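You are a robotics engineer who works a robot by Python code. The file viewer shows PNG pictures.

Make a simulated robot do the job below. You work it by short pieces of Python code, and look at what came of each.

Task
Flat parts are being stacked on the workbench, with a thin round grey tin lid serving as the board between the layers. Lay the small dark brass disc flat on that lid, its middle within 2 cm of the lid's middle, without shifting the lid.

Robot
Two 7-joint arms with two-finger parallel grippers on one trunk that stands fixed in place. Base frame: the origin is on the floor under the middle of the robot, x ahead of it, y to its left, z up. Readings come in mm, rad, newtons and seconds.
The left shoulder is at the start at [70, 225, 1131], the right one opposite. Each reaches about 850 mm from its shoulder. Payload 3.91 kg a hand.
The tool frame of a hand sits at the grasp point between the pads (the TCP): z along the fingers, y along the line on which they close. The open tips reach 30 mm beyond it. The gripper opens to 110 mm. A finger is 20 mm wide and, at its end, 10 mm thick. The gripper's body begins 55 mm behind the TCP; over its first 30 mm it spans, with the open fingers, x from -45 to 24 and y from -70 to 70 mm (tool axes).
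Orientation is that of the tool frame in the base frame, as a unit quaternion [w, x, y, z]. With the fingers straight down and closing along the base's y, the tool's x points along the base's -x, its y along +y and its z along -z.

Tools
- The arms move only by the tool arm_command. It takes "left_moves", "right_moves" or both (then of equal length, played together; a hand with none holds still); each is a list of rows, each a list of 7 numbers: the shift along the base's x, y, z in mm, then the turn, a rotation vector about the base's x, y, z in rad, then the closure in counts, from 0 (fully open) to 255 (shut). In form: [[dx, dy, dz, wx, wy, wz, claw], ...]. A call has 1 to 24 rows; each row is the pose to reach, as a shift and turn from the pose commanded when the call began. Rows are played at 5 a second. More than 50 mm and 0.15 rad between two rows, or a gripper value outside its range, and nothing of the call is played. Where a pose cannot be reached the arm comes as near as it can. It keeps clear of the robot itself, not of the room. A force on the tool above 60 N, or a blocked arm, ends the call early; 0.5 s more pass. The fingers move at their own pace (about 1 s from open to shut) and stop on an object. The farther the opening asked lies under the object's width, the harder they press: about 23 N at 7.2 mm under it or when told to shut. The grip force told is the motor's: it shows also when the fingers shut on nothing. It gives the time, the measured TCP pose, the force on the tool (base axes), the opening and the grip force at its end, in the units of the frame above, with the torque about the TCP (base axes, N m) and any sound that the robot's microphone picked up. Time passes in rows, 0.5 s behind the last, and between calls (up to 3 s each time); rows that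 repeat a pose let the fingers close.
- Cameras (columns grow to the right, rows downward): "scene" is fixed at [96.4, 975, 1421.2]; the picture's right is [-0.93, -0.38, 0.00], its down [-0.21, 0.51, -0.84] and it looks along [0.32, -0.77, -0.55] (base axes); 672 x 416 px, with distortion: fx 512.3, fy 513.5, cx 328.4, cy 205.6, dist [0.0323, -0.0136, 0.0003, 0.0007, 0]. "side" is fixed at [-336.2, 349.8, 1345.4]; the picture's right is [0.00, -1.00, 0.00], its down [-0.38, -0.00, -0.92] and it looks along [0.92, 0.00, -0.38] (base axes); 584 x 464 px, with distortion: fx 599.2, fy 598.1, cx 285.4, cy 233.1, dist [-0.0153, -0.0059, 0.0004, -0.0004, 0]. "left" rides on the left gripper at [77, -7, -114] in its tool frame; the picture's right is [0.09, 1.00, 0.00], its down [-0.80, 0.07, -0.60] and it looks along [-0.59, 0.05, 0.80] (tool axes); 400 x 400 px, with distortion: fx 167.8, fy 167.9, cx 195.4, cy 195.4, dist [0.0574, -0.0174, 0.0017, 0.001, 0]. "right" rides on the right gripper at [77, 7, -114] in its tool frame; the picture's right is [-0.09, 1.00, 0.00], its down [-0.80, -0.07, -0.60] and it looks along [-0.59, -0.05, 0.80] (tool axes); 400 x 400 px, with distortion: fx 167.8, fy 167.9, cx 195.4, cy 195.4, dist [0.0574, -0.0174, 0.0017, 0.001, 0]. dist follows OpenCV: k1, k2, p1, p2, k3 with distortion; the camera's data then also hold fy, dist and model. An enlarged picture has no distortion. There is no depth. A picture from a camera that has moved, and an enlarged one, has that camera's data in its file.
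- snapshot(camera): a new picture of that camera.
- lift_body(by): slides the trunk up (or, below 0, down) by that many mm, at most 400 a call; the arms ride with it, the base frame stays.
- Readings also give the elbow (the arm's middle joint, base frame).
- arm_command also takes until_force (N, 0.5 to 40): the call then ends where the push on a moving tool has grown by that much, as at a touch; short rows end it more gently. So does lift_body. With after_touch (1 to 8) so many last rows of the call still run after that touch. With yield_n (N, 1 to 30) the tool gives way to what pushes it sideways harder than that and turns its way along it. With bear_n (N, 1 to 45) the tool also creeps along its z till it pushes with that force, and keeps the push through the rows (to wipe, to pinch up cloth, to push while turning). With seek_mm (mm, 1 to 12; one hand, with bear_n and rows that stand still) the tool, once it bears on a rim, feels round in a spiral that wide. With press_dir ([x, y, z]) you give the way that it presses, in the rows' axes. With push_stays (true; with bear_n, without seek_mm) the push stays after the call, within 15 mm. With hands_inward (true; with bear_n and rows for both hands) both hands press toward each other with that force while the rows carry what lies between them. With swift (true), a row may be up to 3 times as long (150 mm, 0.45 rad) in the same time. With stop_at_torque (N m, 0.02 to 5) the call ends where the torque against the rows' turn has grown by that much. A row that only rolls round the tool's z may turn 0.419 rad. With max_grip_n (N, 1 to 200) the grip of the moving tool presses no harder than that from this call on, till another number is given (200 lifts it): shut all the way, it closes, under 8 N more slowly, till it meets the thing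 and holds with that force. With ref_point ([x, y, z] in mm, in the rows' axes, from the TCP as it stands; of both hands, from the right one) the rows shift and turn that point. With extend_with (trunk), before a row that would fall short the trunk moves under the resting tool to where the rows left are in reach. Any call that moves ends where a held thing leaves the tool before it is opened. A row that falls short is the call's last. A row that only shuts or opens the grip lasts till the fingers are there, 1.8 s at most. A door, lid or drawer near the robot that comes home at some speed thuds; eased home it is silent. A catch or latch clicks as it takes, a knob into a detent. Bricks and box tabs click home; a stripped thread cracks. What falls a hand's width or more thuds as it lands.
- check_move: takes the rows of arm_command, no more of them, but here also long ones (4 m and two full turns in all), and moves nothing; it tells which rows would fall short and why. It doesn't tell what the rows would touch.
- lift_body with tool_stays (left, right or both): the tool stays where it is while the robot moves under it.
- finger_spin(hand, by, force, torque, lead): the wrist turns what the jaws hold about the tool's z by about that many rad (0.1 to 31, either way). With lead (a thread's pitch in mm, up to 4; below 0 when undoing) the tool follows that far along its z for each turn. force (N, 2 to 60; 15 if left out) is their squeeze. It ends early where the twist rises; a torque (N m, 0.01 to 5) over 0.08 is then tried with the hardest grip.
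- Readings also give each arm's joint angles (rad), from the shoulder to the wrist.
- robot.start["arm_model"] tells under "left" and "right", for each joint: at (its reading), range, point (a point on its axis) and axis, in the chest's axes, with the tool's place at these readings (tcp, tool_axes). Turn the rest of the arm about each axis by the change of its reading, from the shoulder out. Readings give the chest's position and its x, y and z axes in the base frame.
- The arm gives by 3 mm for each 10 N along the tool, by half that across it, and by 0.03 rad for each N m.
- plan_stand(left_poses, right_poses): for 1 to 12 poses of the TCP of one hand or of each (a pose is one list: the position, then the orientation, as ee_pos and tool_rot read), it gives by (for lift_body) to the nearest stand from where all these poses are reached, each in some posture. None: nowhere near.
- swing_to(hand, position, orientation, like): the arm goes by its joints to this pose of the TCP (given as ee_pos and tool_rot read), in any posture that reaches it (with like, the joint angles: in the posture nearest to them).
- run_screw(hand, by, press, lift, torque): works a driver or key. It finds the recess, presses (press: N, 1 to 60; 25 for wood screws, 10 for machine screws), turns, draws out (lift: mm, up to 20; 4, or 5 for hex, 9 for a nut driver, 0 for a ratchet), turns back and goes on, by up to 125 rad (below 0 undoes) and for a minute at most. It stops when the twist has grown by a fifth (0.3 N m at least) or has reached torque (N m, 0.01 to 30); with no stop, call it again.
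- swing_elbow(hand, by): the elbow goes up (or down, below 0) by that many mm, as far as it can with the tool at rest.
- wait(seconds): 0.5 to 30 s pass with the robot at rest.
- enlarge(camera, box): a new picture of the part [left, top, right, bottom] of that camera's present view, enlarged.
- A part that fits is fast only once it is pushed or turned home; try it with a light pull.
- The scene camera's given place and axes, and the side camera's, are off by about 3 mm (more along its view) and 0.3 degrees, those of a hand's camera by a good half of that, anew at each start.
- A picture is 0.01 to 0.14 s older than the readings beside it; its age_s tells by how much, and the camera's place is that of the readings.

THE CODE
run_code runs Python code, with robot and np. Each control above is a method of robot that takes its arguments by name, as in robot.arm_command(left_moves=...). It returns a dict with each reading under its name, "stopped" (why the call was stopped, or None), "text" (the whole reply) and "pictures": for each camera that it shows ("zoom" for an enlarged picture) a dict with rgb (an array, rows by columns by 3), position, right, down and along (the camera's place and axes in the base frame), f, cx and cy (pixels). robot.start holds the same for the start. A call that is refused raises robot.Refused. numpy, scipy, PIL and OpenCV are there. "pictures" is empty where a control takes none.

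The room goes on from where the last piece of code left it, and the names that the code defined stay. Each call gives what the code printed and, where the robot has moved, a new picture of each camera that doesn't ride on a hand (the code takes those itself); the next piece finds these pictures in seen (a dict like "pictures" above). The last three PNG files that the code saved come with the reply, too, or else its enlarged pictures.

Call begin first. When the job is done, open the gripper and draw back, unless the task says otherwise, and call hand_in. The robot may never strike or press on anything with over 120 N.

Request:
begin()

```text
The code runs in /workdir/runs/start0.
clock: 0.0
left_ee_pos: [324.2, 411.9, 1075.5]
left_tool_rot: [-0.001, 0.0, 1.0, -0.001]
left_contact_force: [-0.1, -0.4, -0.9]
left_torque: [0.0, 0.0, 0.0]
left_width: 109.8
left_grip_force: 0.1
left_joint angles: [0.307, 2.421, -0.106, 2.108, -1.323, 0.824, 2.032]
left_elbow: [20.7, 425.3, 1350.4]
right_ee_pos: [368.4, 74.5, 1157.7]
right_tool_rot: [-0.001, 0.001, 1.0, 0.0]
right_contact_force: [0.2, 0.1, 0.1]
right_torque: [-0.02, 0.0, 0.0]
right_width: 110.1
right_grip_force: 0.0
right_joint angles: [2.599, -0.03, -1.789, 1.475, -1.461, 1.044, 3.016]
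right_elbow: [225.0, -195.2, 1384.1]
trunk travel left (down, up): [-626.0, 314.0]
chest position: [3.0, 1.9, 1131.0]
chest axes: [[1.0, 0.0, -0.0026], [0.0, 1.0, -0.002], [0.0026, 0.002, 1.0]]
at 0 s; pictures: scene, side
```

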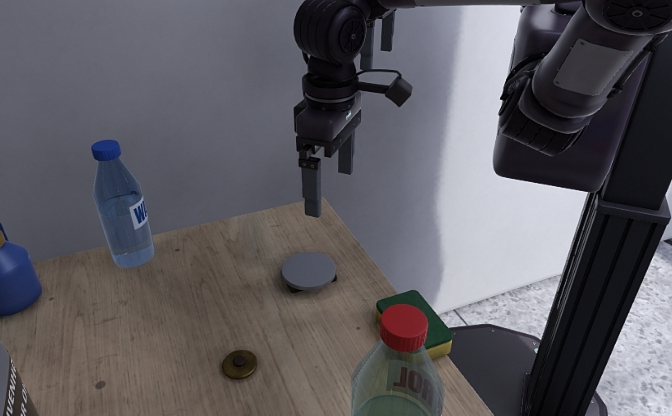

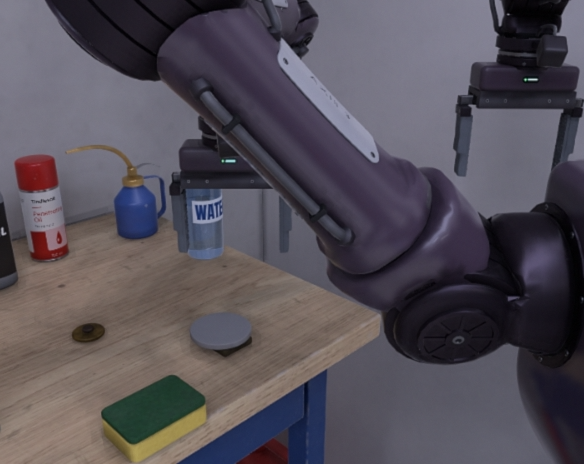

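```python
from PIL import Image
print(robot.start.keys())
def sv(p,name):
    Image.fromarray(np.asarray(p['rgb']).astype('uint8')).save(name)
r=robot.enlarge(camera='scene',box=[200,230,360,390]); z1=r['pictures']['zoom']; sv(z1,'a.png')
r=robot.enlarge(camera='side',box=[60,270,270,390]); z2=r['pictures']['zoom']; sv(z2,'b.png')
r=robot.snapshot(camera='left'); pl=r['pictures']['left']; sv(pl,'c.png')
for p in (z1,z2,pl): print({k:v for k,v in p.items() if k!='rgb'}, p['rgb'].shape)
```

```text
dict_keys(['stopped', 'text', 'clock', 'left_ee_pos', 'left_tool_rot', 'left_contact_force', 'left_torque', 'left_width', 'left_grip_force', 'left_joint angles', 'left_elbow', 'right_ee_pos', 'right_tool_rot', 'right_contact_force', 'right_torque', 'right_width', 'right_grip_force', 'right_joint angles', 'right_elbow', 'trunk travel left (down, up)', 'chest position', 'chest axes', 'pictures', 'arm_model'])
{'position': array([  96.4,  975. , 1421.2]), 'right': array([-0.9252, -0.3794,  0.    ]), 'down': array([-0.2079,  0.5069, -0.8366]), 'along': array([ 0.3174, -0.774 , -0.5479]), 'f': 1341.5, 'cx': 462.4, 'cy': -63.7, 'age_s': 0.112} (416, 672, 3)
{'position': array([-336.2,  349.8, 1345.4]), 'right': array([ 0.0011, -1.    ,  0.    ]), 'down': array([-3.842e-01, -4.000e-04, -9.233e-01]), 'along': array([ 0.9233,  0.001 , -0.3842]), 'f': 1661.6, 'cx': 626.6, 'cy': -38.8, 'age_s': 0.109} (462, 584, 3)
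{'position': array([ 248.3,  404.9, 1191.2]), 'right': array([-0.0873,  0.9962, -0.0012]), 'down': array([0.8017, 0.0709, 0.5936]), 'along': array([ 0.5914,  0.0509, -0.8048]), 'f': 167.8, 'cx': 195.4, 'cy': 195.4, 'fy': 167.9, 'dist': array([ 0.0574, -0.0174,  0.0017,  0.001 ,  0.    ]), 'model': 'radial', 'age_s': 0.043} (400, 400, 3)
at 0 s; pictures: a.png, b.png, c.png
```

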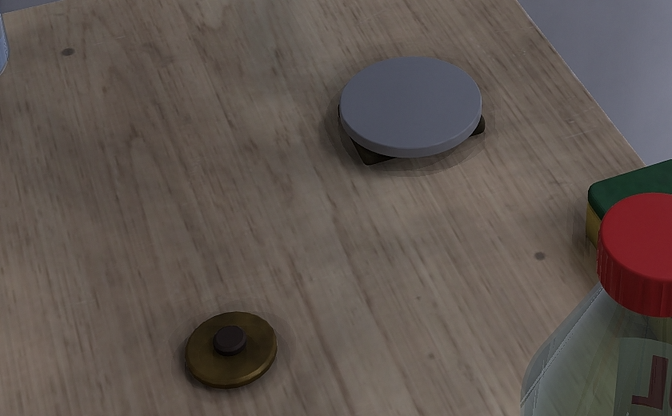

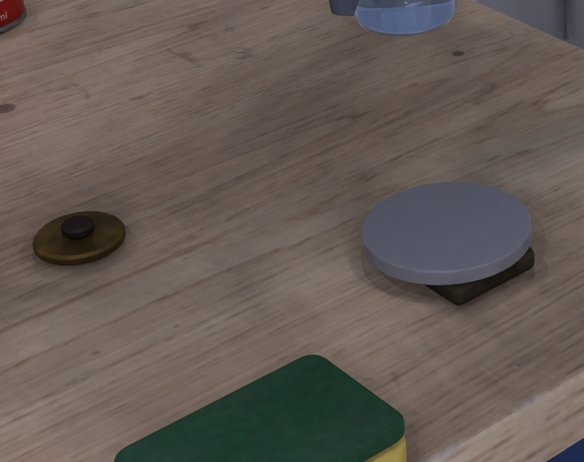

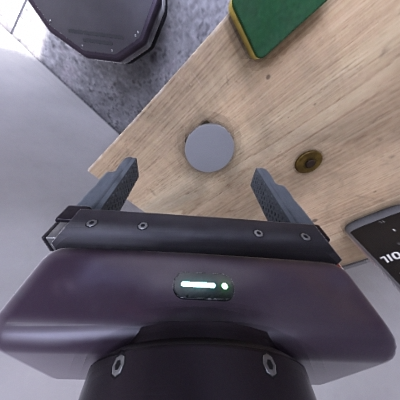

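```python
r=robot.enlarge(camera='scene',box=[268,240,350,300]); s_l=r['pictures']['zoom']; sv(s_l,'a.png')
r=robot.enlarge(camera='scene',box=[205,340,275,390]); s_d=r['pictures']['zoom']; sv(s_d,'b.png')
r=robot.enlarge(camera='side',box=[180,300,265,368]); d_l=r['pictures']['zoom']; sv(d_l,'c.png')
for p in (s_l,s_d,d_l): print({k:v for k,v in p.items() if k!='rgb'}, p['rgb'].shape)
```

```text
{'position': array([  96.4,  975. , 1421.2]), 'right': array([-0.9252, -0.3794,  0.    ]), 'down': array([-0.2079,  0.5069, -0.8366]), 'along': array([ 0.3174, -0.774 , -0.5479]), 'f': 3568.2, 'cx': 470.9, 'cy': -239.1, 'age_s': 0.112} (416, 672, 3)
{'position': array([  96.4,  975. , 1421.2]), 'right': array([-0.9252, -0.3794,  0.    ]), 'down': array([-0.2079,  0.5069, -0.8366]), 'along': array([ 0.3174, -0.774 , -0.5479]), 'f': 4295.8, 'cx': 1074.9, 'cy': -1119.9, 'age_s': 0.112} (416, 672, 3)
{'position': array([-336.2,  349.8, 1345.4]), 'right': array([ 0.0011, -1.    ,  0.    ]), 'down': array([-3.842e-01, -4.000e-04, -9.233e-01]), 'along': array([ 0.9233,  0.001 , -0.3842]), 'f': 4058.3, 'cx': 718.3, 'cy': -454.2, 'age_s': 0.109} (462, 584, 3)
at 0 s; pictures: a.png, b.png, c.png
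```

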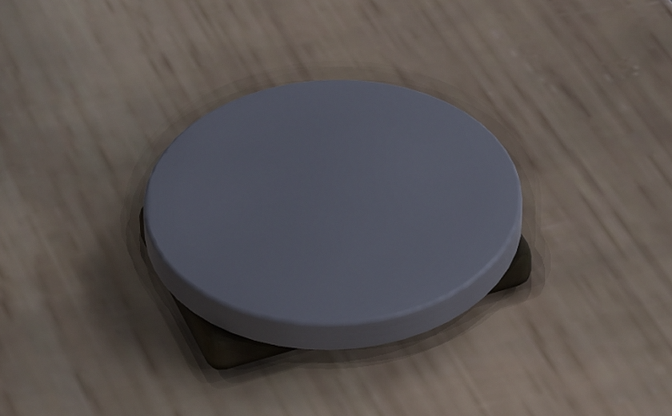

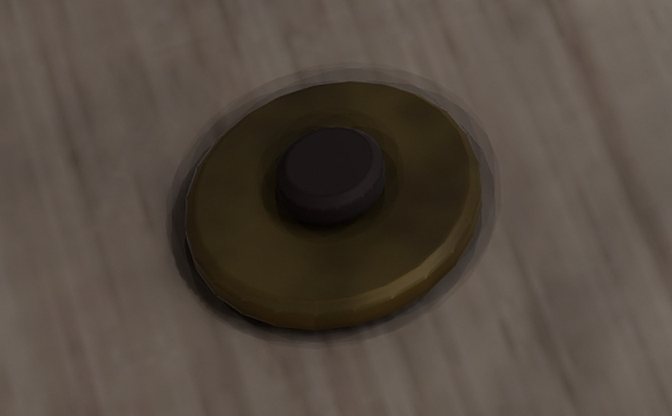

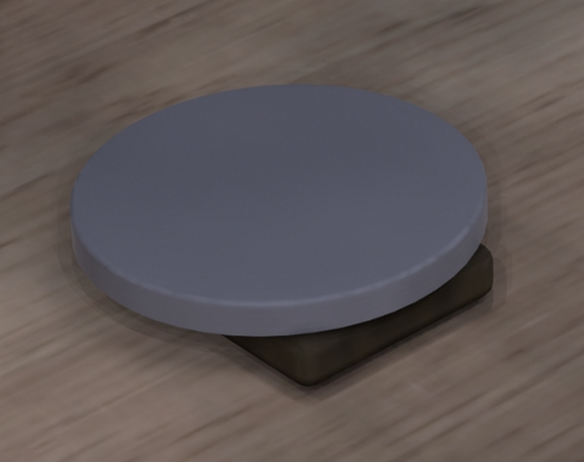

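```python
r=robot.enlarge(camera='side',box=[55,305,125,360]); d_d=r['pictures']['zoom']; sv(d_d,'a.png')
r=robot.enlarge(camera='left',box=[170,108,250,188]); l_l=r['pictures']['zoom']; sv(l_l,'b.png')
r=robot.enlarge(camera='left',box=[275,128,342,195]); l_d=r['pictures']['zoom']; sv(l_d,'c.png')
for p in (d_d,l_l,l_d): print({k:v for k,v in p.items() if k!='rgb'}, p['rgb'].shape)
```

```text
{'position': array([-336.2,  349.8, 1345.4]), 'right': array([ 0.0011, -1.    ,  0.    ]), 'down': array([-3.842e-01, -4.000e-04, -9.233e-01]), 'along': array([ 0.9233,  0.001 , -0.3842]), 'f': 4965.0, 'cx': 1914.0, 'cy': -595.6, 'age_s': 0.109} (462, 584, 3)
{'position': array([ 248.3,  404.9, 1191.2]), 'right': array([-0.0873,  0.9962, -0.0012]), 'down': array([0.8017, 0.0709, 0.5936]), 'along': array([ 0.5914,  0.0509, -0.8048]), 'f': 843.3, 'cx': 127.4, 'cy': 435.5, 'age_s': 0.043} (400, 400, 3)
{'position': array([ 248.3,  404.9, 1191.2]), 'right': array([-0.0873,  0.9962, -0.0012]), 'down': array([0.8017, 0.0709, 0.5936]), 'along': array([ 0.5914,  0.0509, -0.8048]), 'f': 1020.5, 'cx': -468.6, 'cy': 402.9, 'age_s': 0.043} (400, 400, 3)
at 0 s; pictures: a.png, b.png, c.png
```

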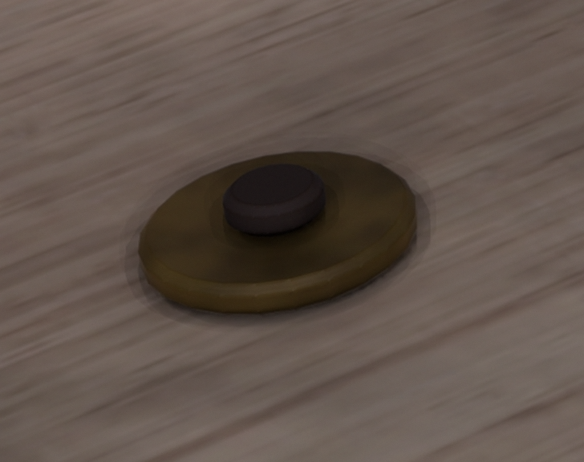

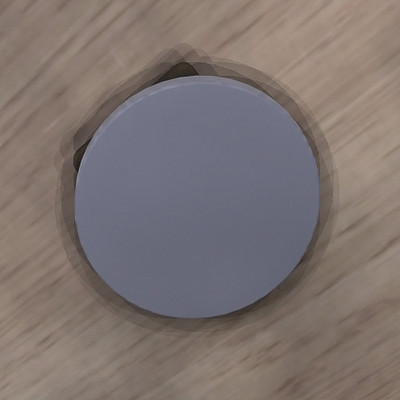

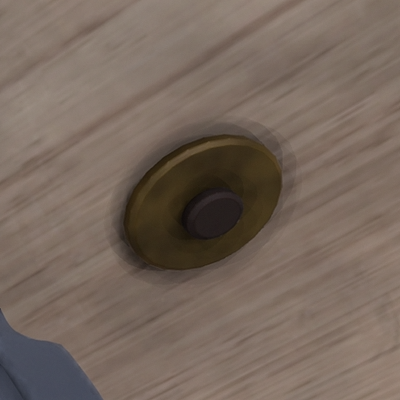

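```python
def ray(p,u,v):
    d=np.array(p['right'])*(u-p['cx'])/p['f']+np.array(p['down'])*(v-p['cy'])/p['f']+np.array(p['along'])
    return np.array(p['position'],float), d/np.linalg.norm(d)
def tri(*rs):
    A=np.zeros((3,3));b=np.zeros(3)
    for o,d in rs:
        M=np.eye(3)-np.outer(d,d);A+=M;b+=M@o
    x=np.linalg.solve(A,b)
    return x.round(1),[round(float(np.linalg.norm(np.cross(x-o,d))),1) for o,d in rs]
def atz(p,u,v,z):
    o,d=ray(p,u,v);return o+d*(z-o[2])/d[2]
def proj(p,X):
    w=np.array(X)-p['position'];z=w@p['along']
    return np.array([p['cx']+p['f']*(w@p['right'])/z,p['cy']+p['f']*(w@p['down'])/z])
print('lid',tri(ray(s_l,333,202),ray(d_l,279,194),ray(l_l,198,200)))
print('boss',tri(ray(s_d,330,162),ray(d_d,274,186),ray(l_d,216,216)))
print('disc',tri(ray(s_d,332,196),ray(d_d,277,219),ray(l_d,206,206)))
print('corner bottom', tri(ray(s_l,529,282),ray(d_l,309,386)))
```

```text
lid (array([349.2, 437.3, 920.5]), [1.6, 1.8, 0.6])
boss (array([363.8, 619.2, 913.9]), [2.7, 1.4, 1.5])
disc (array([363.9, 619.7, 907.3]), [2.9, 1.7, 1.3])
corner bottom (array([307.6, 428.4, 904.5]), [1.7, 1.7])
at 0 s; pictures: none, as the robot has not moved
```

```python
def circ(p,pts,z):
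    P=np.array([atz(p,u,v,z)[:2] for u,v in pts])
    A=np.c_[2*P,np.ones(len(P))];s=np.linalg.lstsq(A,(P**2).sum(1),rcond=None)[0]
    R=np.sqrt(s[2]+s[0]**2+s[1]**2)
    return s[:2].round(1),round(2*R,1),(np.linalg.norm(P-s[:2],axis=1)-R).round(1)
print('lid',circ(s_l,[(146,205),(333,80),(521,197),(333,325),(200,117),(470,117)],920.5))
print('lid',circ(d_l,[(72,210),(290,85),(487,185),(275,303)],920.5))
print('lid',circ(l_l,[(76,200),(198,82),(319,200),(198,318)],920.5))
print('disc',circ(s_d,[(187,210),(350,82),(478,180),(310,312)],907.3))
print('disc',circ(d_d,[(140,240),(320,152),(415,200),(250,287)],907.3))
print('boss',circ(s_d,[(280,172),(333,127),(382,160),(328,203)],913))
print('boss',circ(d_d,[(224,195),(280,164),(325,185),(270,212)],913))
for n,pts in (('scene',[(219,368),(529,282),(141,238)]),):
    print([atz(s_l,u,v,903).round(1) for u,v in pts])
print([atz(d_l,u,v,903).round(1) for u,v in [(309,386),(492,290),(228,338)]])
r=robot.snapshot(camera='right'); pr=r['pictures']['right']; sv(pr,'a.png')
r=robot.enlarge(camera='scene',box=[330,270,490,416]); sv(r['pictures']['zoom'],'b.png')
r=robot.enlarge(camera='left',box=[200,0,400,300]); sv(r['pictures']['zoom'],'c.png')
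```

```text
lid (array([348.9, 437.9]), np.float64(81.1), array([-0.3,  0. ,  0.1,  0.1,  0.3, -0.2]))
lid (array([354.4, 437. ]), np.float64(81.3), array([ 0.1, -0.1,  0.1, -0.1]))
lid (array([352.2, 437. ]), np.float64(80.9), array([-0.1,  0.1, -0.1,  0.1]))
disc (array([360.8, 621.1]), np.float64(42.7), array([ 0.1, -0.1,  0.1, -0.1]))
disc (array([367.4, 620.1]), np.float64(42.5), array([ 0.4, -0.4,  0.4, -0.4]))
boss (array([360.9, 620.5]), np.float64(14.6), array([ 0.2, -0.2,  0.2, -0.2]))
boss (array([367.5, 619.9]), np.float64(15.6), array([ 0.2, -0.2,  0.2, -0.2]))
[array([357.2, 478.8, 903. ]), array([306.7, 428.9, 903. ]), array([391. , 447.9, 903. ])]
[array([312.5, 428.1, 903. ]), array([345.4, 395.1, 903. ]), array([328.6, 445.2, 903. ])]
at 0 s; pictures: a.png, b.png, c.png
```

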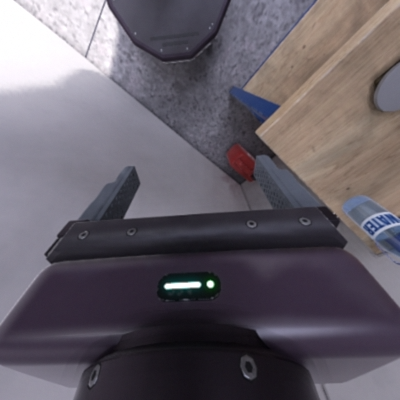

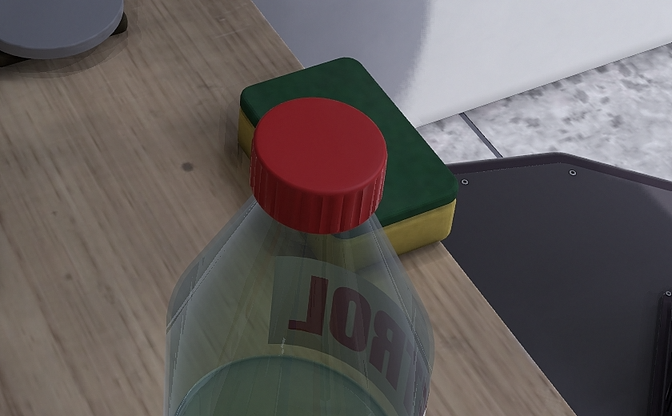

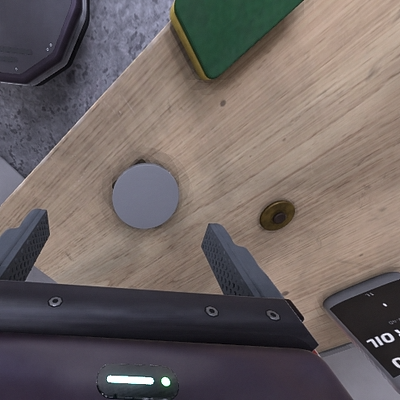

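```python
from scipy.spatial.transform import Rotation as Rot
def show(r,h='left'):
    print({k:r.get(k) for k in ('stopped','clock',h+'_ee_pos',h+'_tool_rot',h+'_contact_force',h+'_torque',h+'_width',h+'_grip_force',h+'_elbow')})
def rows(d,claw,step=25,hold=1,w=(0,0,0)):
    d=np.array(d,float);w=np.array(w,float)
    n=max(1,int(np.ceil(max(np.linalg.norm(d)/step,np.linalg.norm(w)/0.1))))
    R=[list(d*(i+1)/n)+list(w*(i+1)/n)+[claw] for i in range(n)]
    return R+[R[-1]]*hold
m=rows([364-324.2,620-411.9,1040-1075.5],0)
print(robot.check_move(left_moves=m)['text'])
r=robot.arm_command(left_moves=m); show(r)
print(r['text'])
p1=robot.snapshot(camera='left')['pictures']['left']; sv(p1,'a.png')
print(proj(p1,[364,620,907]))
```

```text
every row is in reach
{'stopped': None, 'clock': 3.1, 'left_ee_pos': [364.3, 618.8, 1041.1], 'left_tool_rot': [-0.001, 0.0, 1.0, -0.001], 'left_contact_force': [-0.5, 0.7, 0.3], 'left_torque': [0.02, 0.0, 0.01], 'left_width': 109.8, 'left_grip_force': 0.1, 'left_elbow': [112.6, 438.0, 1339.0]}
clock: 3.1
left_ee_pos: [364.3, 618.8, 1041.1]
left_tool_rot: [-0.001, 0.0, 1.0, -0.001]
left_contact_force: [-0.5, 0.7, 0.3]
left_torque: [0.02, 0.0, 0.01]
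left_width: 109.8
left_grip_force: 0.1
left_joint angles: [-0.112, 2.367, -0.377, 1.412, -1.187, 0.86, 1.477]
left_elbow: [112.6, 438.0, 1339.0]
right_ee_pos: [368.5, 74.7, 1157.9]
right_tool_rot: [-0.001, 0.001, 1.0, 0.0]
right_contact_force: [0.9, 0.7, 0.5]
right_torque: [-0.05, -0.01, 0.0]
right_width: 110.1
right_grip_force: 0.1
right_joint angles: [2.601, -0.028, -1.789, 1.475, -1.463, 1.045, 3.012]
right_elbow: [225.0, -195.2, 1384.1]
left joints allow a turn about the tool's z of: [4.712, -1.571]
trunk travel left (down, up): [-626.0, 314.0]
chest position: [2.2, 3.0, 1131.1]
chest axes: [[1.0, 0.0, -0.0029], [0.0, 1.0, -0.0026], [0.0029, 0.0026, 1.0]]
[196.79974762 136.94771301]
at 3 s; pictures: scene, side, a.png
```

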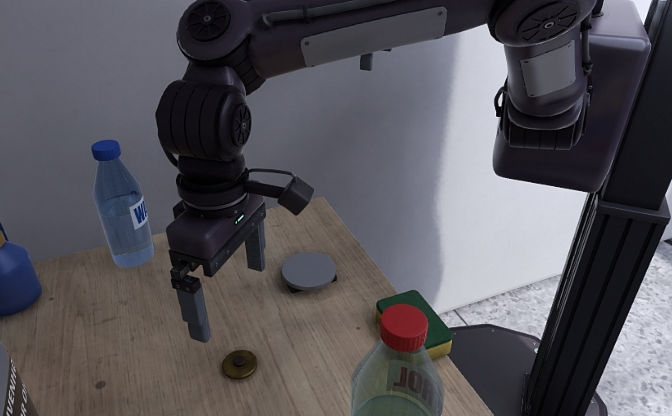

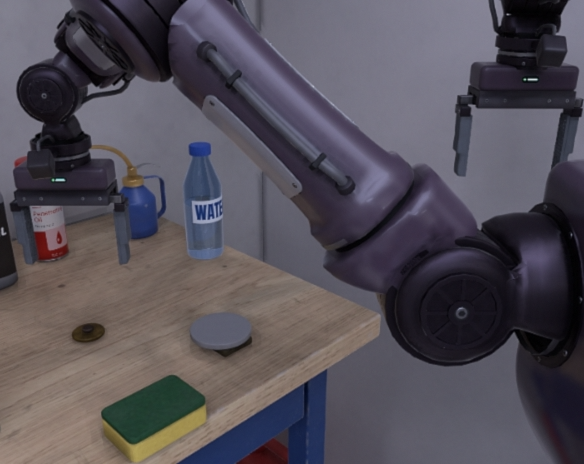

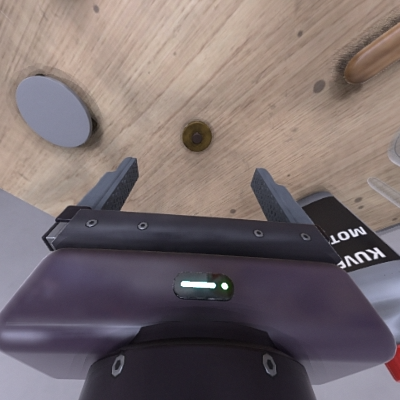

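```python
q1=robot.enlarge(camera='left',box=[165,104,231,170])['pictures']['zoom']; sv(q1,'a.png')
q1l=robot.enlarge(camera='left',box=[5,60,110,165])['pictures']['zoom']; sv(q1l,'b.png')
r=robot.arm_command(left_moves=rows([0,0,-75],105,step=15,hold=3)); show(r)
p2=robot.snapshot(camera='left')['pictures']['left']
c=proj(p2,[364,620,907]);print(c)
q2=robot.enlarge(camera='left',box=[int(c[0]-60),int(c[1]-45),int(c[0]+60),int(c[1]+75)])['pictures']['zoom']; sv(q2,'c.png')
```

```text
{'stopped': None, 'clock': 4.8, 'left_ee_pos': [363.7, 616.9, 966.3], 'left_tool_rot': [-0.002, 0.0, 1.0, -0.001], 'left_contact_force': [-0.3, -0.5, -0.1], 'left_torque': [0.01, 0.01, 0.0], 'left_width': 64.2, 'left_grip_force': 0.1, 'left_elbow': [111.9, 468.5, 1302.0]}
[198.16761193 157.90992414]
at 5 s; pictures: scene, side, a.png, b.png, c.png
```

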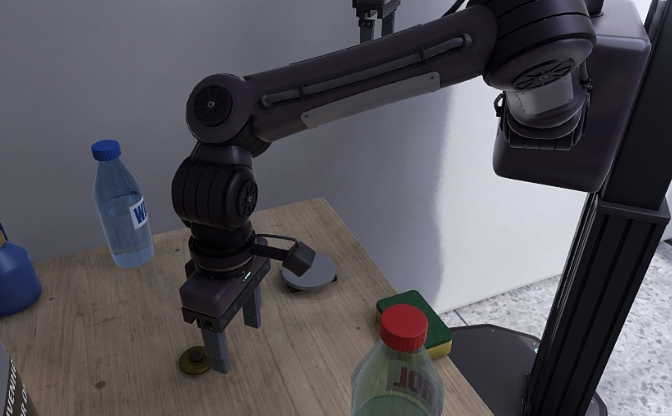

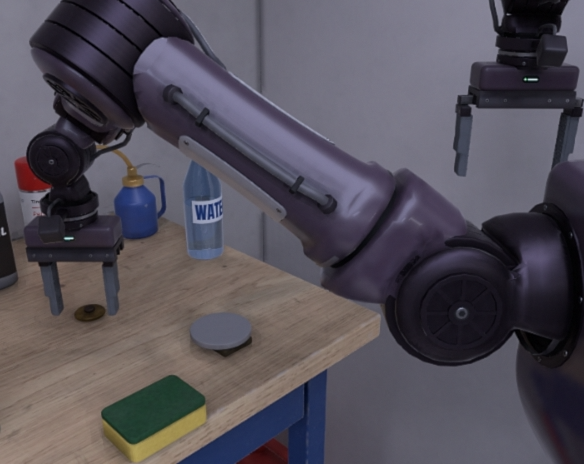

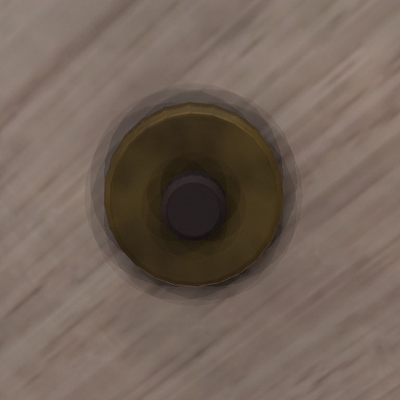

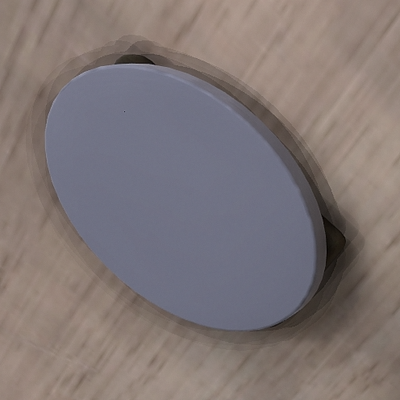

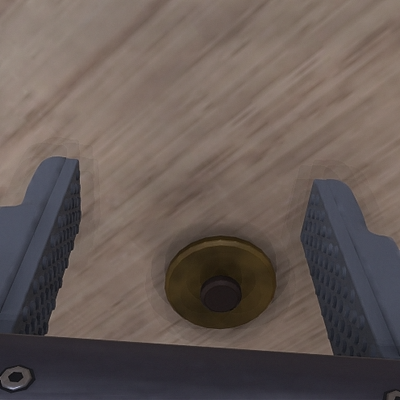

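```python
print(r['text'])
a1=robot.enlarge(camera='side',box=[45,275,135,346])['pictures']['zoom']; sv(a1,'a.png')
a2=robot.enlarge(camera='scene',box=[160,330,260,392])['pictures']['zoom']; sv(a2,'b.png')
print('from hand cam', atz(q2,220,284,907.3).round(1), 'before', atz(q1,194,198,907.3).round(1))
r=robot.wait(seconds=2); show(r); print(r['text'])
q3=robot.enlarge(camera='left',box=[int(c[0]-60),int(c[1]-45),int(c[0]+60),int(c[1]+75)])['pictures']['zoom']; sv(q3,'c.png')
```

```text
clock: 4.8
left_ee_pos: [363.7, 616.9, 966.3]
left_tool_rot: [-0.002, 0.0, 1.0, -0.001]
left_contact_force: [-0.3, -0.5, -0.1]
left_mean force: [-0.09, -0.36, -0.3]
left_torque: [0.01, 0.01, 0.0]
left_width: 64.2
left_grip_force: 0.1
left_joint angles: [-0.112, 2.218, -0.382, 1.484, -1.11, 0.682, 1.559]
left_elbow: [111.9, 468.5, 1302.0]
right_ee_pos: [368.5, 74.6, 1158.0]
right_tool_rot: [-0.001, 0.001, 1.0, 0.0]
right_contact_force: [-0.7, 0.1, 0.3]
right_mean force: [0.25, -0.28, 0.11]
right_torque: [0.01, -0.03, -0.04]
right_width: 110.1
right_grip_force: 0.1
right_joint angles: [2.599, -0.028, -1.789, 1.475, -1.463, 1.045, 3.012]
right_elbow: [225.0, -195.2, 1384.1]
left joints allow a turn about the tool's z of: [4.887, -1.571]
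trunk travel left (down, up): [-626.0, 314.0]
chest position: [2.2, 3.0, 1131.1]
chest axes: [[1.0, 0.0, -0.0029], [0.0, 1.0, -0.0026], [0.0029, 0.0026, 1.0]]
from hand cam [417.8 632.9 907.3] before [364.4 620.3 907.3]
{'stopped': None, 'clock': 6.8, 'left_ee_pos': [363.8, 617.1, 966.4], 'left_tool_rot': [-0.002, 0.0, 1.0, -0.001], 'left_contact_force': [0.0, 0.7, 0.2], 'left_torque': [-0.03, -0.01, 0.0], 'left_width': 64.2, 'left_grip_force': 0.1, 'left_elbow': [111.9, 468.5, 1302.0]}
clock: 6.8
left_ee_pos: [363.8, 617.1, 966.4]
left_tool_rot: [-0.002, 0.0, 1.0, -0.001]
left_contact_force: [0.0, 0.7, 0.2]
left_mean force: [0.09, 0.28, -0.18]
left_torque: [-0.03, -0.01, 0.0]
left_width: 64.2
left_grip_force: 0.1
left_joint angles: [-0.113, 2.218, -0.382, 1.484, -1.11, 0.682, 1.559]
left_elbow: [111.9, 468.5, 1302.0]
right_ee_pos: [368.6, 74.8, 1157.9]
right_tool_rot: [-0.001, 0.001, 1.0, 0.0]
right_contact_force: [-0.2, -0.1, -0.1]
right_mean force: [0.15, 0.08, 0.07]
right_torque: [0.02, -0.01, 0.0]
right_width: 110.1
right_grip_force: 0.0
right_joint angles: [2.599, -0.028, -1.789, 1.475, -1.463, 1.045, 3.012]
right_elbow: [225.0, -195.2, 1384.1]
trunk travel left (down, up): [-626.0, 314.0]
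chest position: [2.3, 3.1, 1131.1]
chest axes: [[1.0, 0.0, -0.003], [0.0, 1.0, -0.0028], [0.003, 0.0028, 1.0]]
at 7 s; pictures: scene, side, a.png, b.png, c.png
```

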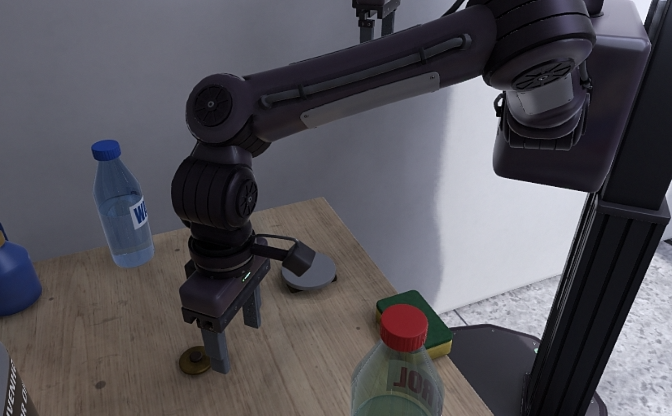

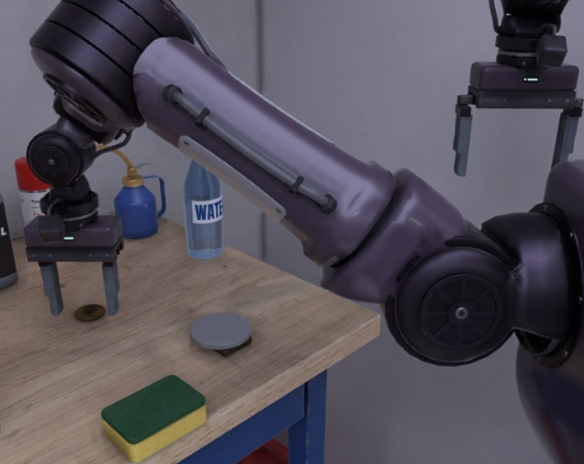

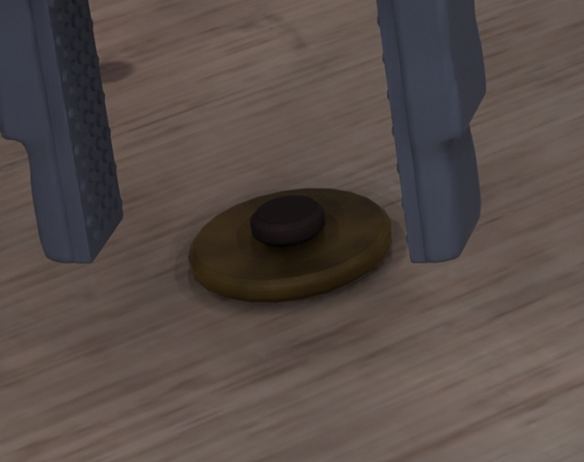

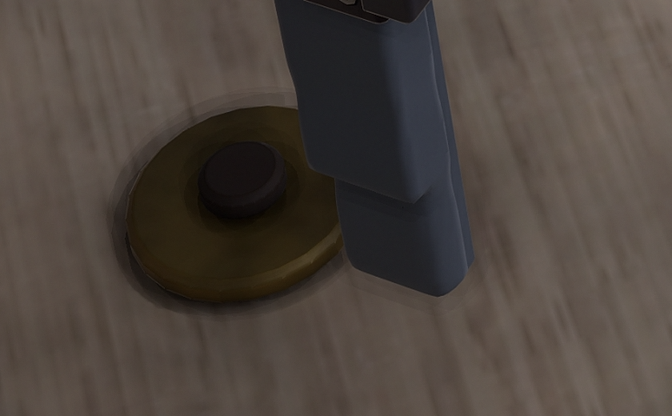

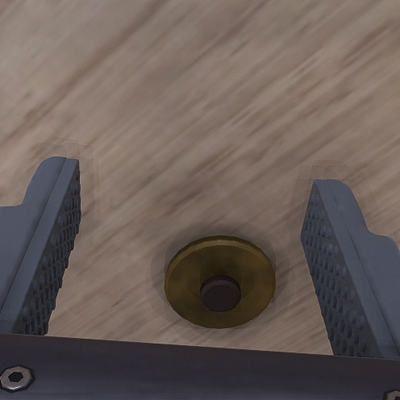

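```python
import cv2
def und(p,u,v):
    if 'dist' not in p: return u,v
    K=np.array([[p['f'],0,p['cx']],[0,p.get('fy',p['f']),p['cy']],[0,0,1]])
    x=cv2.undistortPoints(np.array([[[u,v]]],float),K,np.array(p['dist']))[0,0]
    return p['cx']+p['f']*x[0],p['cy']+p['f']*x[1]
print('oil base',[atz(p1,*und(p1,u,v),902).round() for u,v in [(298,199),(328,192)]])
print('boss',tri(ray(a1,287,211),ray(a2,242,168),ray(q3,220,296)))
cur=np.array(r['left_ee_pos'])
m=rows([417.8-cur[0],632.9-cur[1],0],105,step=15,hold=2)
print(robot.check_move(left_moves=m)['text'])
r=robot.arm_command(left_moves=m); show(r)
p3=robot.snapshot(camera='left')['pictures']['left']; sv(p3,'a.png')
c=proj(p3,[417.8,632.9,907]);print(c)
q4=robot.enlarge(camera='left',box=[int(c[0]-60),int(c[1]-45),int(c[0]+60),int(c[1]+75)])['pictures']['zoom']; sv(q4,'c.png')
```

```text
oil base [array([465., 820., 902.]), array([445., 865., 902.])]
boss (array([416.6, 633.4, 914.6]), [1.3, 2.6, 1.3])
every row is in reach
{'stopped': None, 'clock': 8.3, 'left_ee_pos': [417.4, 634.8, 965.0], 'left_tool_rot': [-0.002, 0.0, 1.0, -0.001], 'left_contact_force': [0.4, -0.6, -0.1], 'left_torque': [0.01, 0.01, -0.02], 'left_width': 64.2, 'left_grip_force': 0.0, 'left_elbow': [168.4, 460.7, 1292.0]}
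[194.30480473 159.88872909]
at 8 s; pictures: scene, side, a.png, c.png
```

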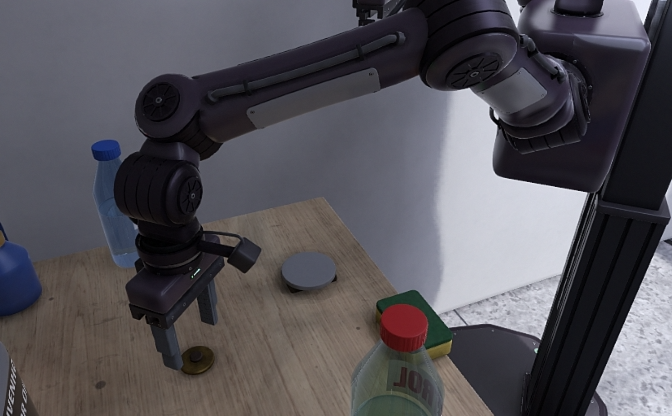

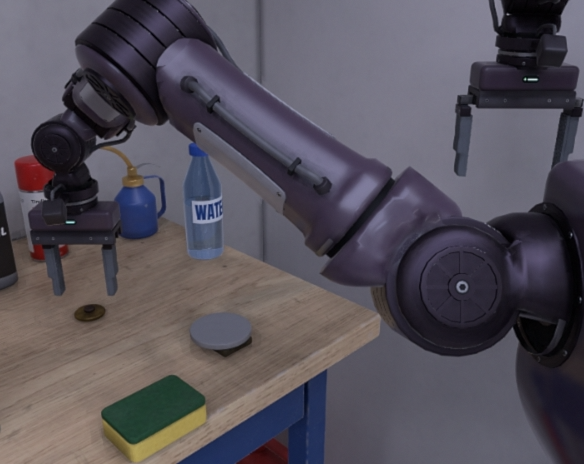

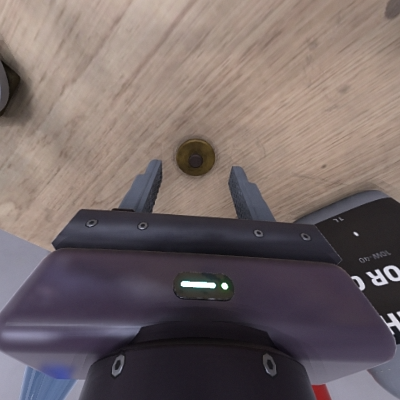

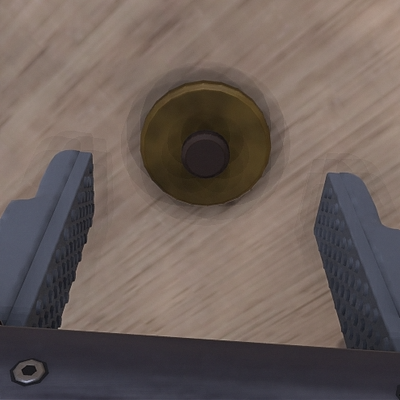

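```python
print(circ(q4,[(141,143),(206,85),(271,147),(206,205)],907.3))
print(tri(ray(q4,205,157),ray(q3,220,296)))
print(tri(ray(q4,206,145.5),ray(q3,220,285)))
# finger tips in picture vs. model
cur=np.array(r['left_ee_pos'])
for s in (-1,1):
    print(proj(q4,cur+[-10,s*32.1,-30]).round())
d=atz(q4,206,145.5,907.3);print(d)
r=robot.arm_command(left_moves=rows([d[0]-cur[0],d[1]-cur[1],-20],105,step=7,hold=2),until_force=4); show(r)
c=proj(robot.snapshot(camera='left')['pictures']['left'],[417.8,632.9,907]);print(c)
q5=robot.enlarge(camera='left',box=[int(c[0]-60),int(c[1]-55),int(c[0]+60),int(c[1]+65)])['pictures']['zoom']; sv(q5,'c.png')
a1=robot.enlarge(camera='side',box=[45,275,135,346])['pictures']['zoom']; sv(a1,'a.png')
```

```text
(array([416.7, 634.4]), np.float64(42.5), array([ 0.2, -0.2,  0.2, -0.1]))
(array([414.5, 633.1, 918.8]), [0.8, 0.8])
(array([412.5, 633.1, 914.7]), [0.9, 0.9])
[ 95. 150.]
[323. 169.]
[415.47721862 634.3017163  907.3       ]
{'stopped': None, 'clock': 9.9, 'left_ee_pos': [415.3, 634.7, 946.4], 'left_tool_rot': [-0.002, 0.0, 1.0, -0.002], 'left_contact_force': [0.0, -0.3, 0.2], 'left_torque': [0.0, -0.02, 0.01], 'left_width': 64.2, 'left_grip_force': 0.0, 'left_elbow': [169.1, 463.2, 1285.3]}
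[194.51323908 167.72114378]
at 10 s; pictures: scene, side, c.png, a.png
```

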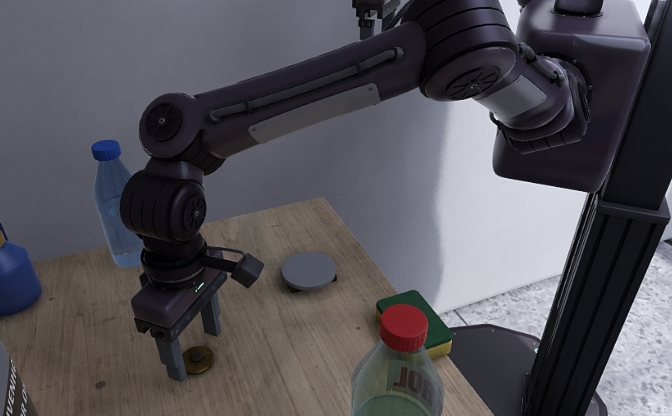

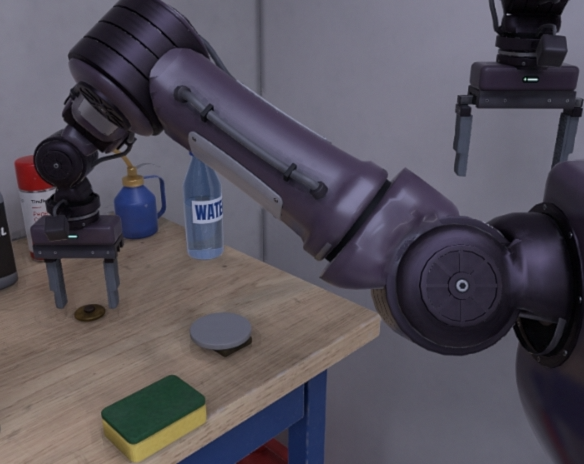

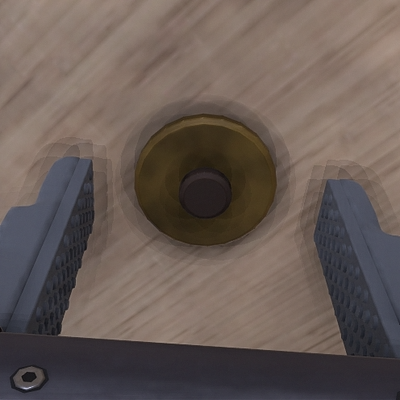

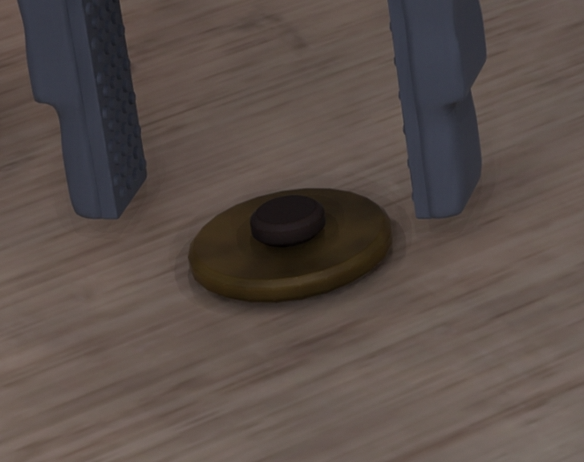

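```python
print(circ(q5,[(135,179),(206,119),(276,183),(206,245)],907.3))
m=[[0,0,-2*(i+1),0,0,0,105] for i in range(10)]
r=robot.arm_command(left_moves=m,until_force=3); show(r); print(r['text'][:400])
c=proj(robot.snapshot(camera='left')['pictures']['left'],[416,634,907]);print(c)
q6=robot.enlarge(camera='left',box=[int(c[0]-60),int(c[1]-55),int(c[0]+60),int(c[1]+65)])['pictures']['zoom']; sv(q6,'c.png')
a1=robot.enlarge(camera='side',box=[45,275,135,346])['pictures']['zoom']; sv(a1,'a.png')
a2=robot.enlarge(camera='scene',box=[150,335,250,397])['pictures']['zoom']; sv(a2,'b.png')
```

```text
(array([418.3, 634.1]), np.float64(42.3), array([ 0.1, -0.1,  0.1, -0.1]))
{'stopped': "stopped in row 10 (left hand): the force on the tool changed by as much as was asked; the commanded pose now lies on the row's line, as far along as the tool got", 'clock': 12.4, 'left_ee_pos': [415.6, 633.0, 930.5], 'left_tool_rot': [-0.002, 0.0, 1.0, -0.001], 'left_contact_force': [0.2, -0.5, 2.0], 'left_torque': [0.03, -0.01, 0.0], 'left_width': 64.1, 'left_grip_force': 0.1, 'left_elbow': [169.3, 469.7, 1276.2]}
clock: 12.4
left_ee_pos: [415.6, 633.0, 930.5]
left_tool_rot: [-0.002, 0.0, 1.0, -0.001]
left_contact_force: [0.2, -0.5, 2.0]
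left_torque: [0.03, -0.01, 0.0]
left_width: 64.1
left_grip_force: 0.1
left_joint angles: [-0.476, 2.201, -0.169, 1.265, -1.019, 0.735, 1.588]
left_elbow: [169.3, 469.7, 1276.2]
right_ee_pos: [368.7, 74.7, 1157.8]
right_tool_rot: [-0.001, 0.001, 1.0, 0.0]
right_contact_force
[196.42172964 174.14585242]
at 12 s; pictures: scene, side, c.png, a.png, b.png
```

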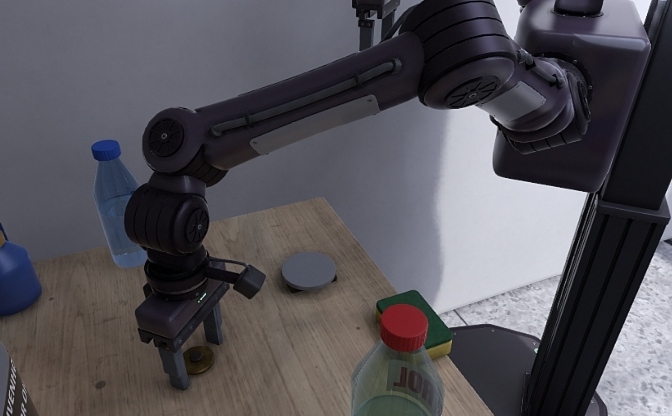

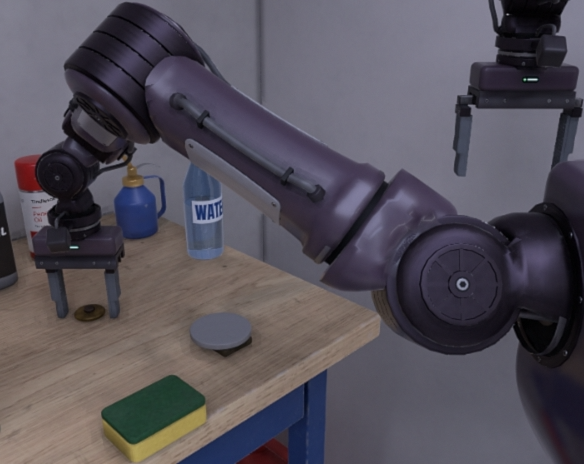

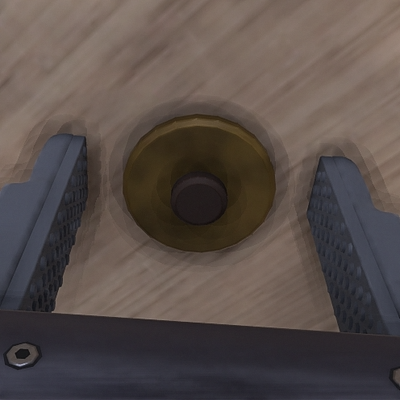

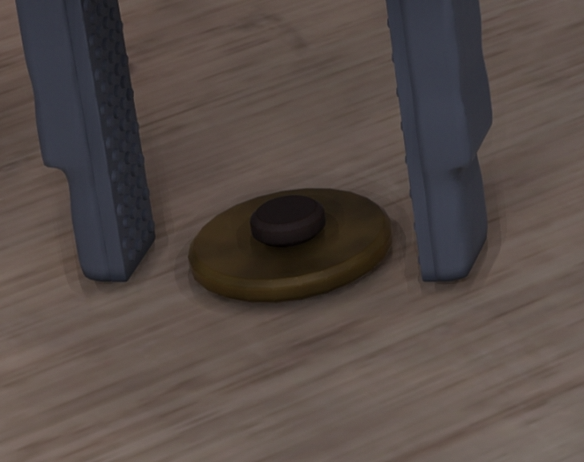

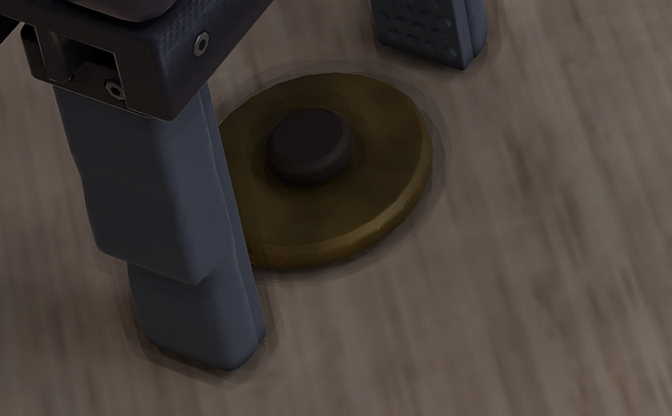

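```python
for z in (905.5,907.3): print(circ(q6,[(123,182),(199,121),(275,186),(199,251)],z))
# fingertip inner near corners in the hand camera
print([atz(q6,u,v,900.5).round(1) for u,v in [(86,138),(321,157)]])
# side camera: tips and disc
print('side tips',[atz(a1,u,v,900.5).round(1) for u,v in [(126,281),(155,240),(422,281)]])
print('side disc',circ(a1,[(189,256),(320,188),(391,228),(270,284)],905.5))
print('scene tips',[atz(a2,u,v,900.5).round(1) for u,v in [(463,70),(378,44)]])
print('scene disc',circ(a2,[(340,73),(428,140),(300,252),(225,123)],905.5))
```

```text
(array([419.5, 633.6]), np.float64(42.8), array([ 0.3, -0.3,  0.3, -0.2]))
(array([418.5, 633.5]), np.float64(42.2), array([ 0.2, -0.3,  0.2, -0.2]))
[array([408.4, 601.1, 900.5]), array([408.3, 667.4, 900.5])]
side tips [array([412.5, 669.4, 900.5]), array([430.6, 669. , 900.5]), array([412.6, 603.4, 900.5])]
side disc (array([424.2, 635.6]), np.float64(43.4), array([ 0.2, -0.2,  0.2, -0.3]))
scene tips [array([404.2, 601.3, 900.5]), array([423.2, 602. , 900.5])]
scene disc (array([415.1, 634.1]), np.float64(41.9), array([ 0.1, -0.1,  0.1, -0.1]))
at 12 s; pictures: none, as the robot has not moved
```

```python
r=robot.arm_command(left_moves=[[0,0,1.5,0,0,0,105],[2,-0.5,1.5,0,0,0,105],[2,-0.5,1.5,0,0,0,105],[2,-0.5,1.5,0,0,0,105]]); show(r)
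m=[[0,0,0,0,0,0,cl] for cl in (120,135,145,152,160,170,175,175,175)]
r=robot.arm_command(left_moves=m,max_grip_n=15); show(r)
q7=robot.enlarge(camera='left',box=[int(c[0]-60),int(c[1]-55),int(c[0]+60),int(c[1]+65)])['pictures']['zoom']; sv(q7,'c.png')
a1=robot.enlarge(camera='side',box=[45,275,135,346])['pictures']['zoom']; sv(a1,'a.png')
a2=robot.enlarge(camera='scene',box=[150,335,250,397])['pictures']['zoom']; sv(a2,'b.png')
```

```text
{'stopped': None, 'clock': 13.3, 'left_ee_pos': [419.3, 633.9, 931.1], 'left_tool_rot': [-0.002, 0.0, 1.0, -0.001], 'left_contact_force': [-0.4, -0.6, 0.3], 'left_torque': [0.01, 0.0, -0.02], 'left_width': 64.2, 'left_grip_force': 0.1, 'left_elbow': [169.8, 465.9, 1275.8]}
{'stopped': None, 'clock': 16.1, 'left_ee_pos': [419.1, 633.5, 931.5], 'left_tool_rot': [-0.002, 0.0, 1.0, -0.003], 'left_contact_force': [0.2, 0.8, 0.3], 'left_torque': [-0.01, 0.0, -0.03], 'left_width': 43.0, 'left_grip_force': 12.9, 'left_elbow': [170.7, 466.9, 1276.2]}
at 16 s; pictures: scene, side, c.png, a.png, b.png
```

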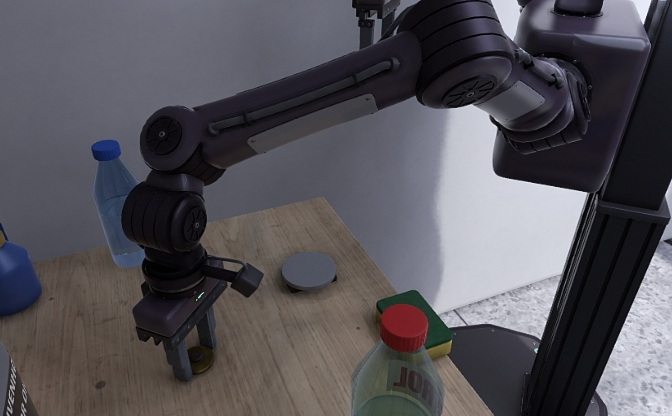

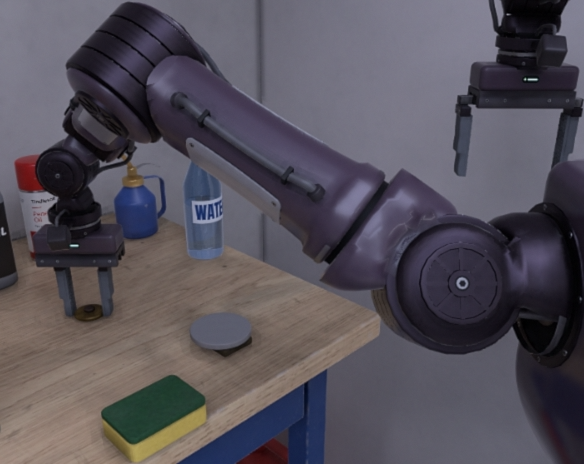

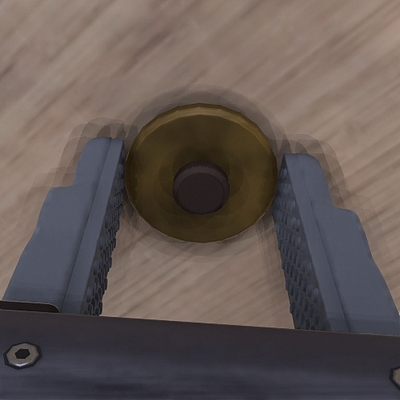

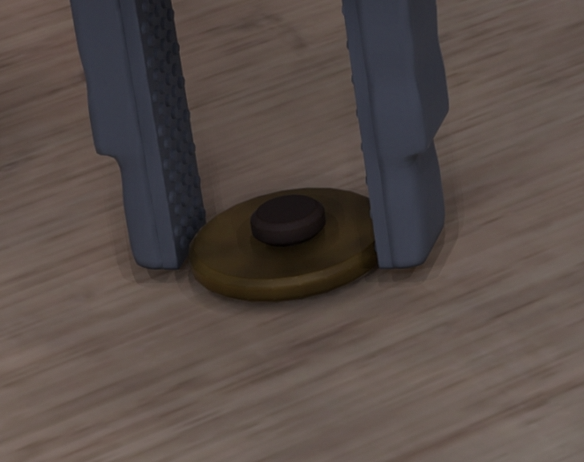

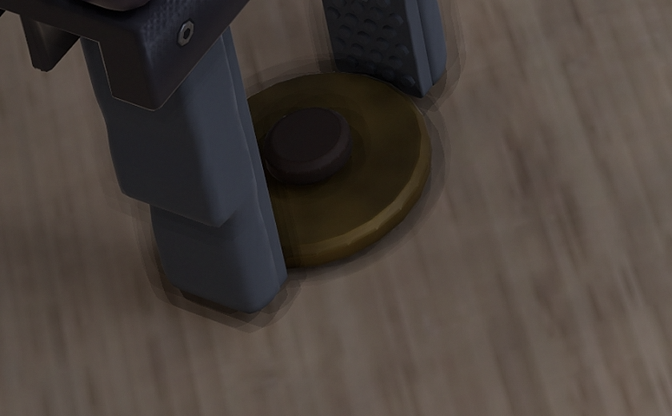

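```python
zg=r['left_ee_pos'][2]
m=[[0,0,z,0,0,0,175] for z in (2,5,10,18,28,40,52,60,60)]
r=robot.arm_command(left_moves=m); show(r)
q8=robot.enlarge(camera='left',box=[int(c[0]-60),int(c[1]-55),int(c[0]+60),int(c[1]+65)])['pictures']['zoom']; sv(q8,'c.png')
a1=robot.enlarge(camera='side',box=[40,240,130,311])['pictures']['zoom']; sv(a1,'a.png')
a2=robot.enlarge(camera='scene',box=[268,240,350,300])['pictures']['zoom']; sv(a2,'b.png')
```

```text
{'stopped': None, 'clock': 18.1, 'left_ee_pos': [417.4, 632.6, 991.7], 'left_tool_rot': [-0.002, 0.0, 1.0, -0.003], 'left_contact_force': [-0.6, -0.2, -1.0], 'left_torque': [0.01, 0.0, -0.01], 'left_width': 43.0, 'left_grip_force': 13.2, 'left_elbow': [167.1, 451.2, 1301.7]}
at 18 s; pictures: scene, side, c.png, a.png, b.png
```

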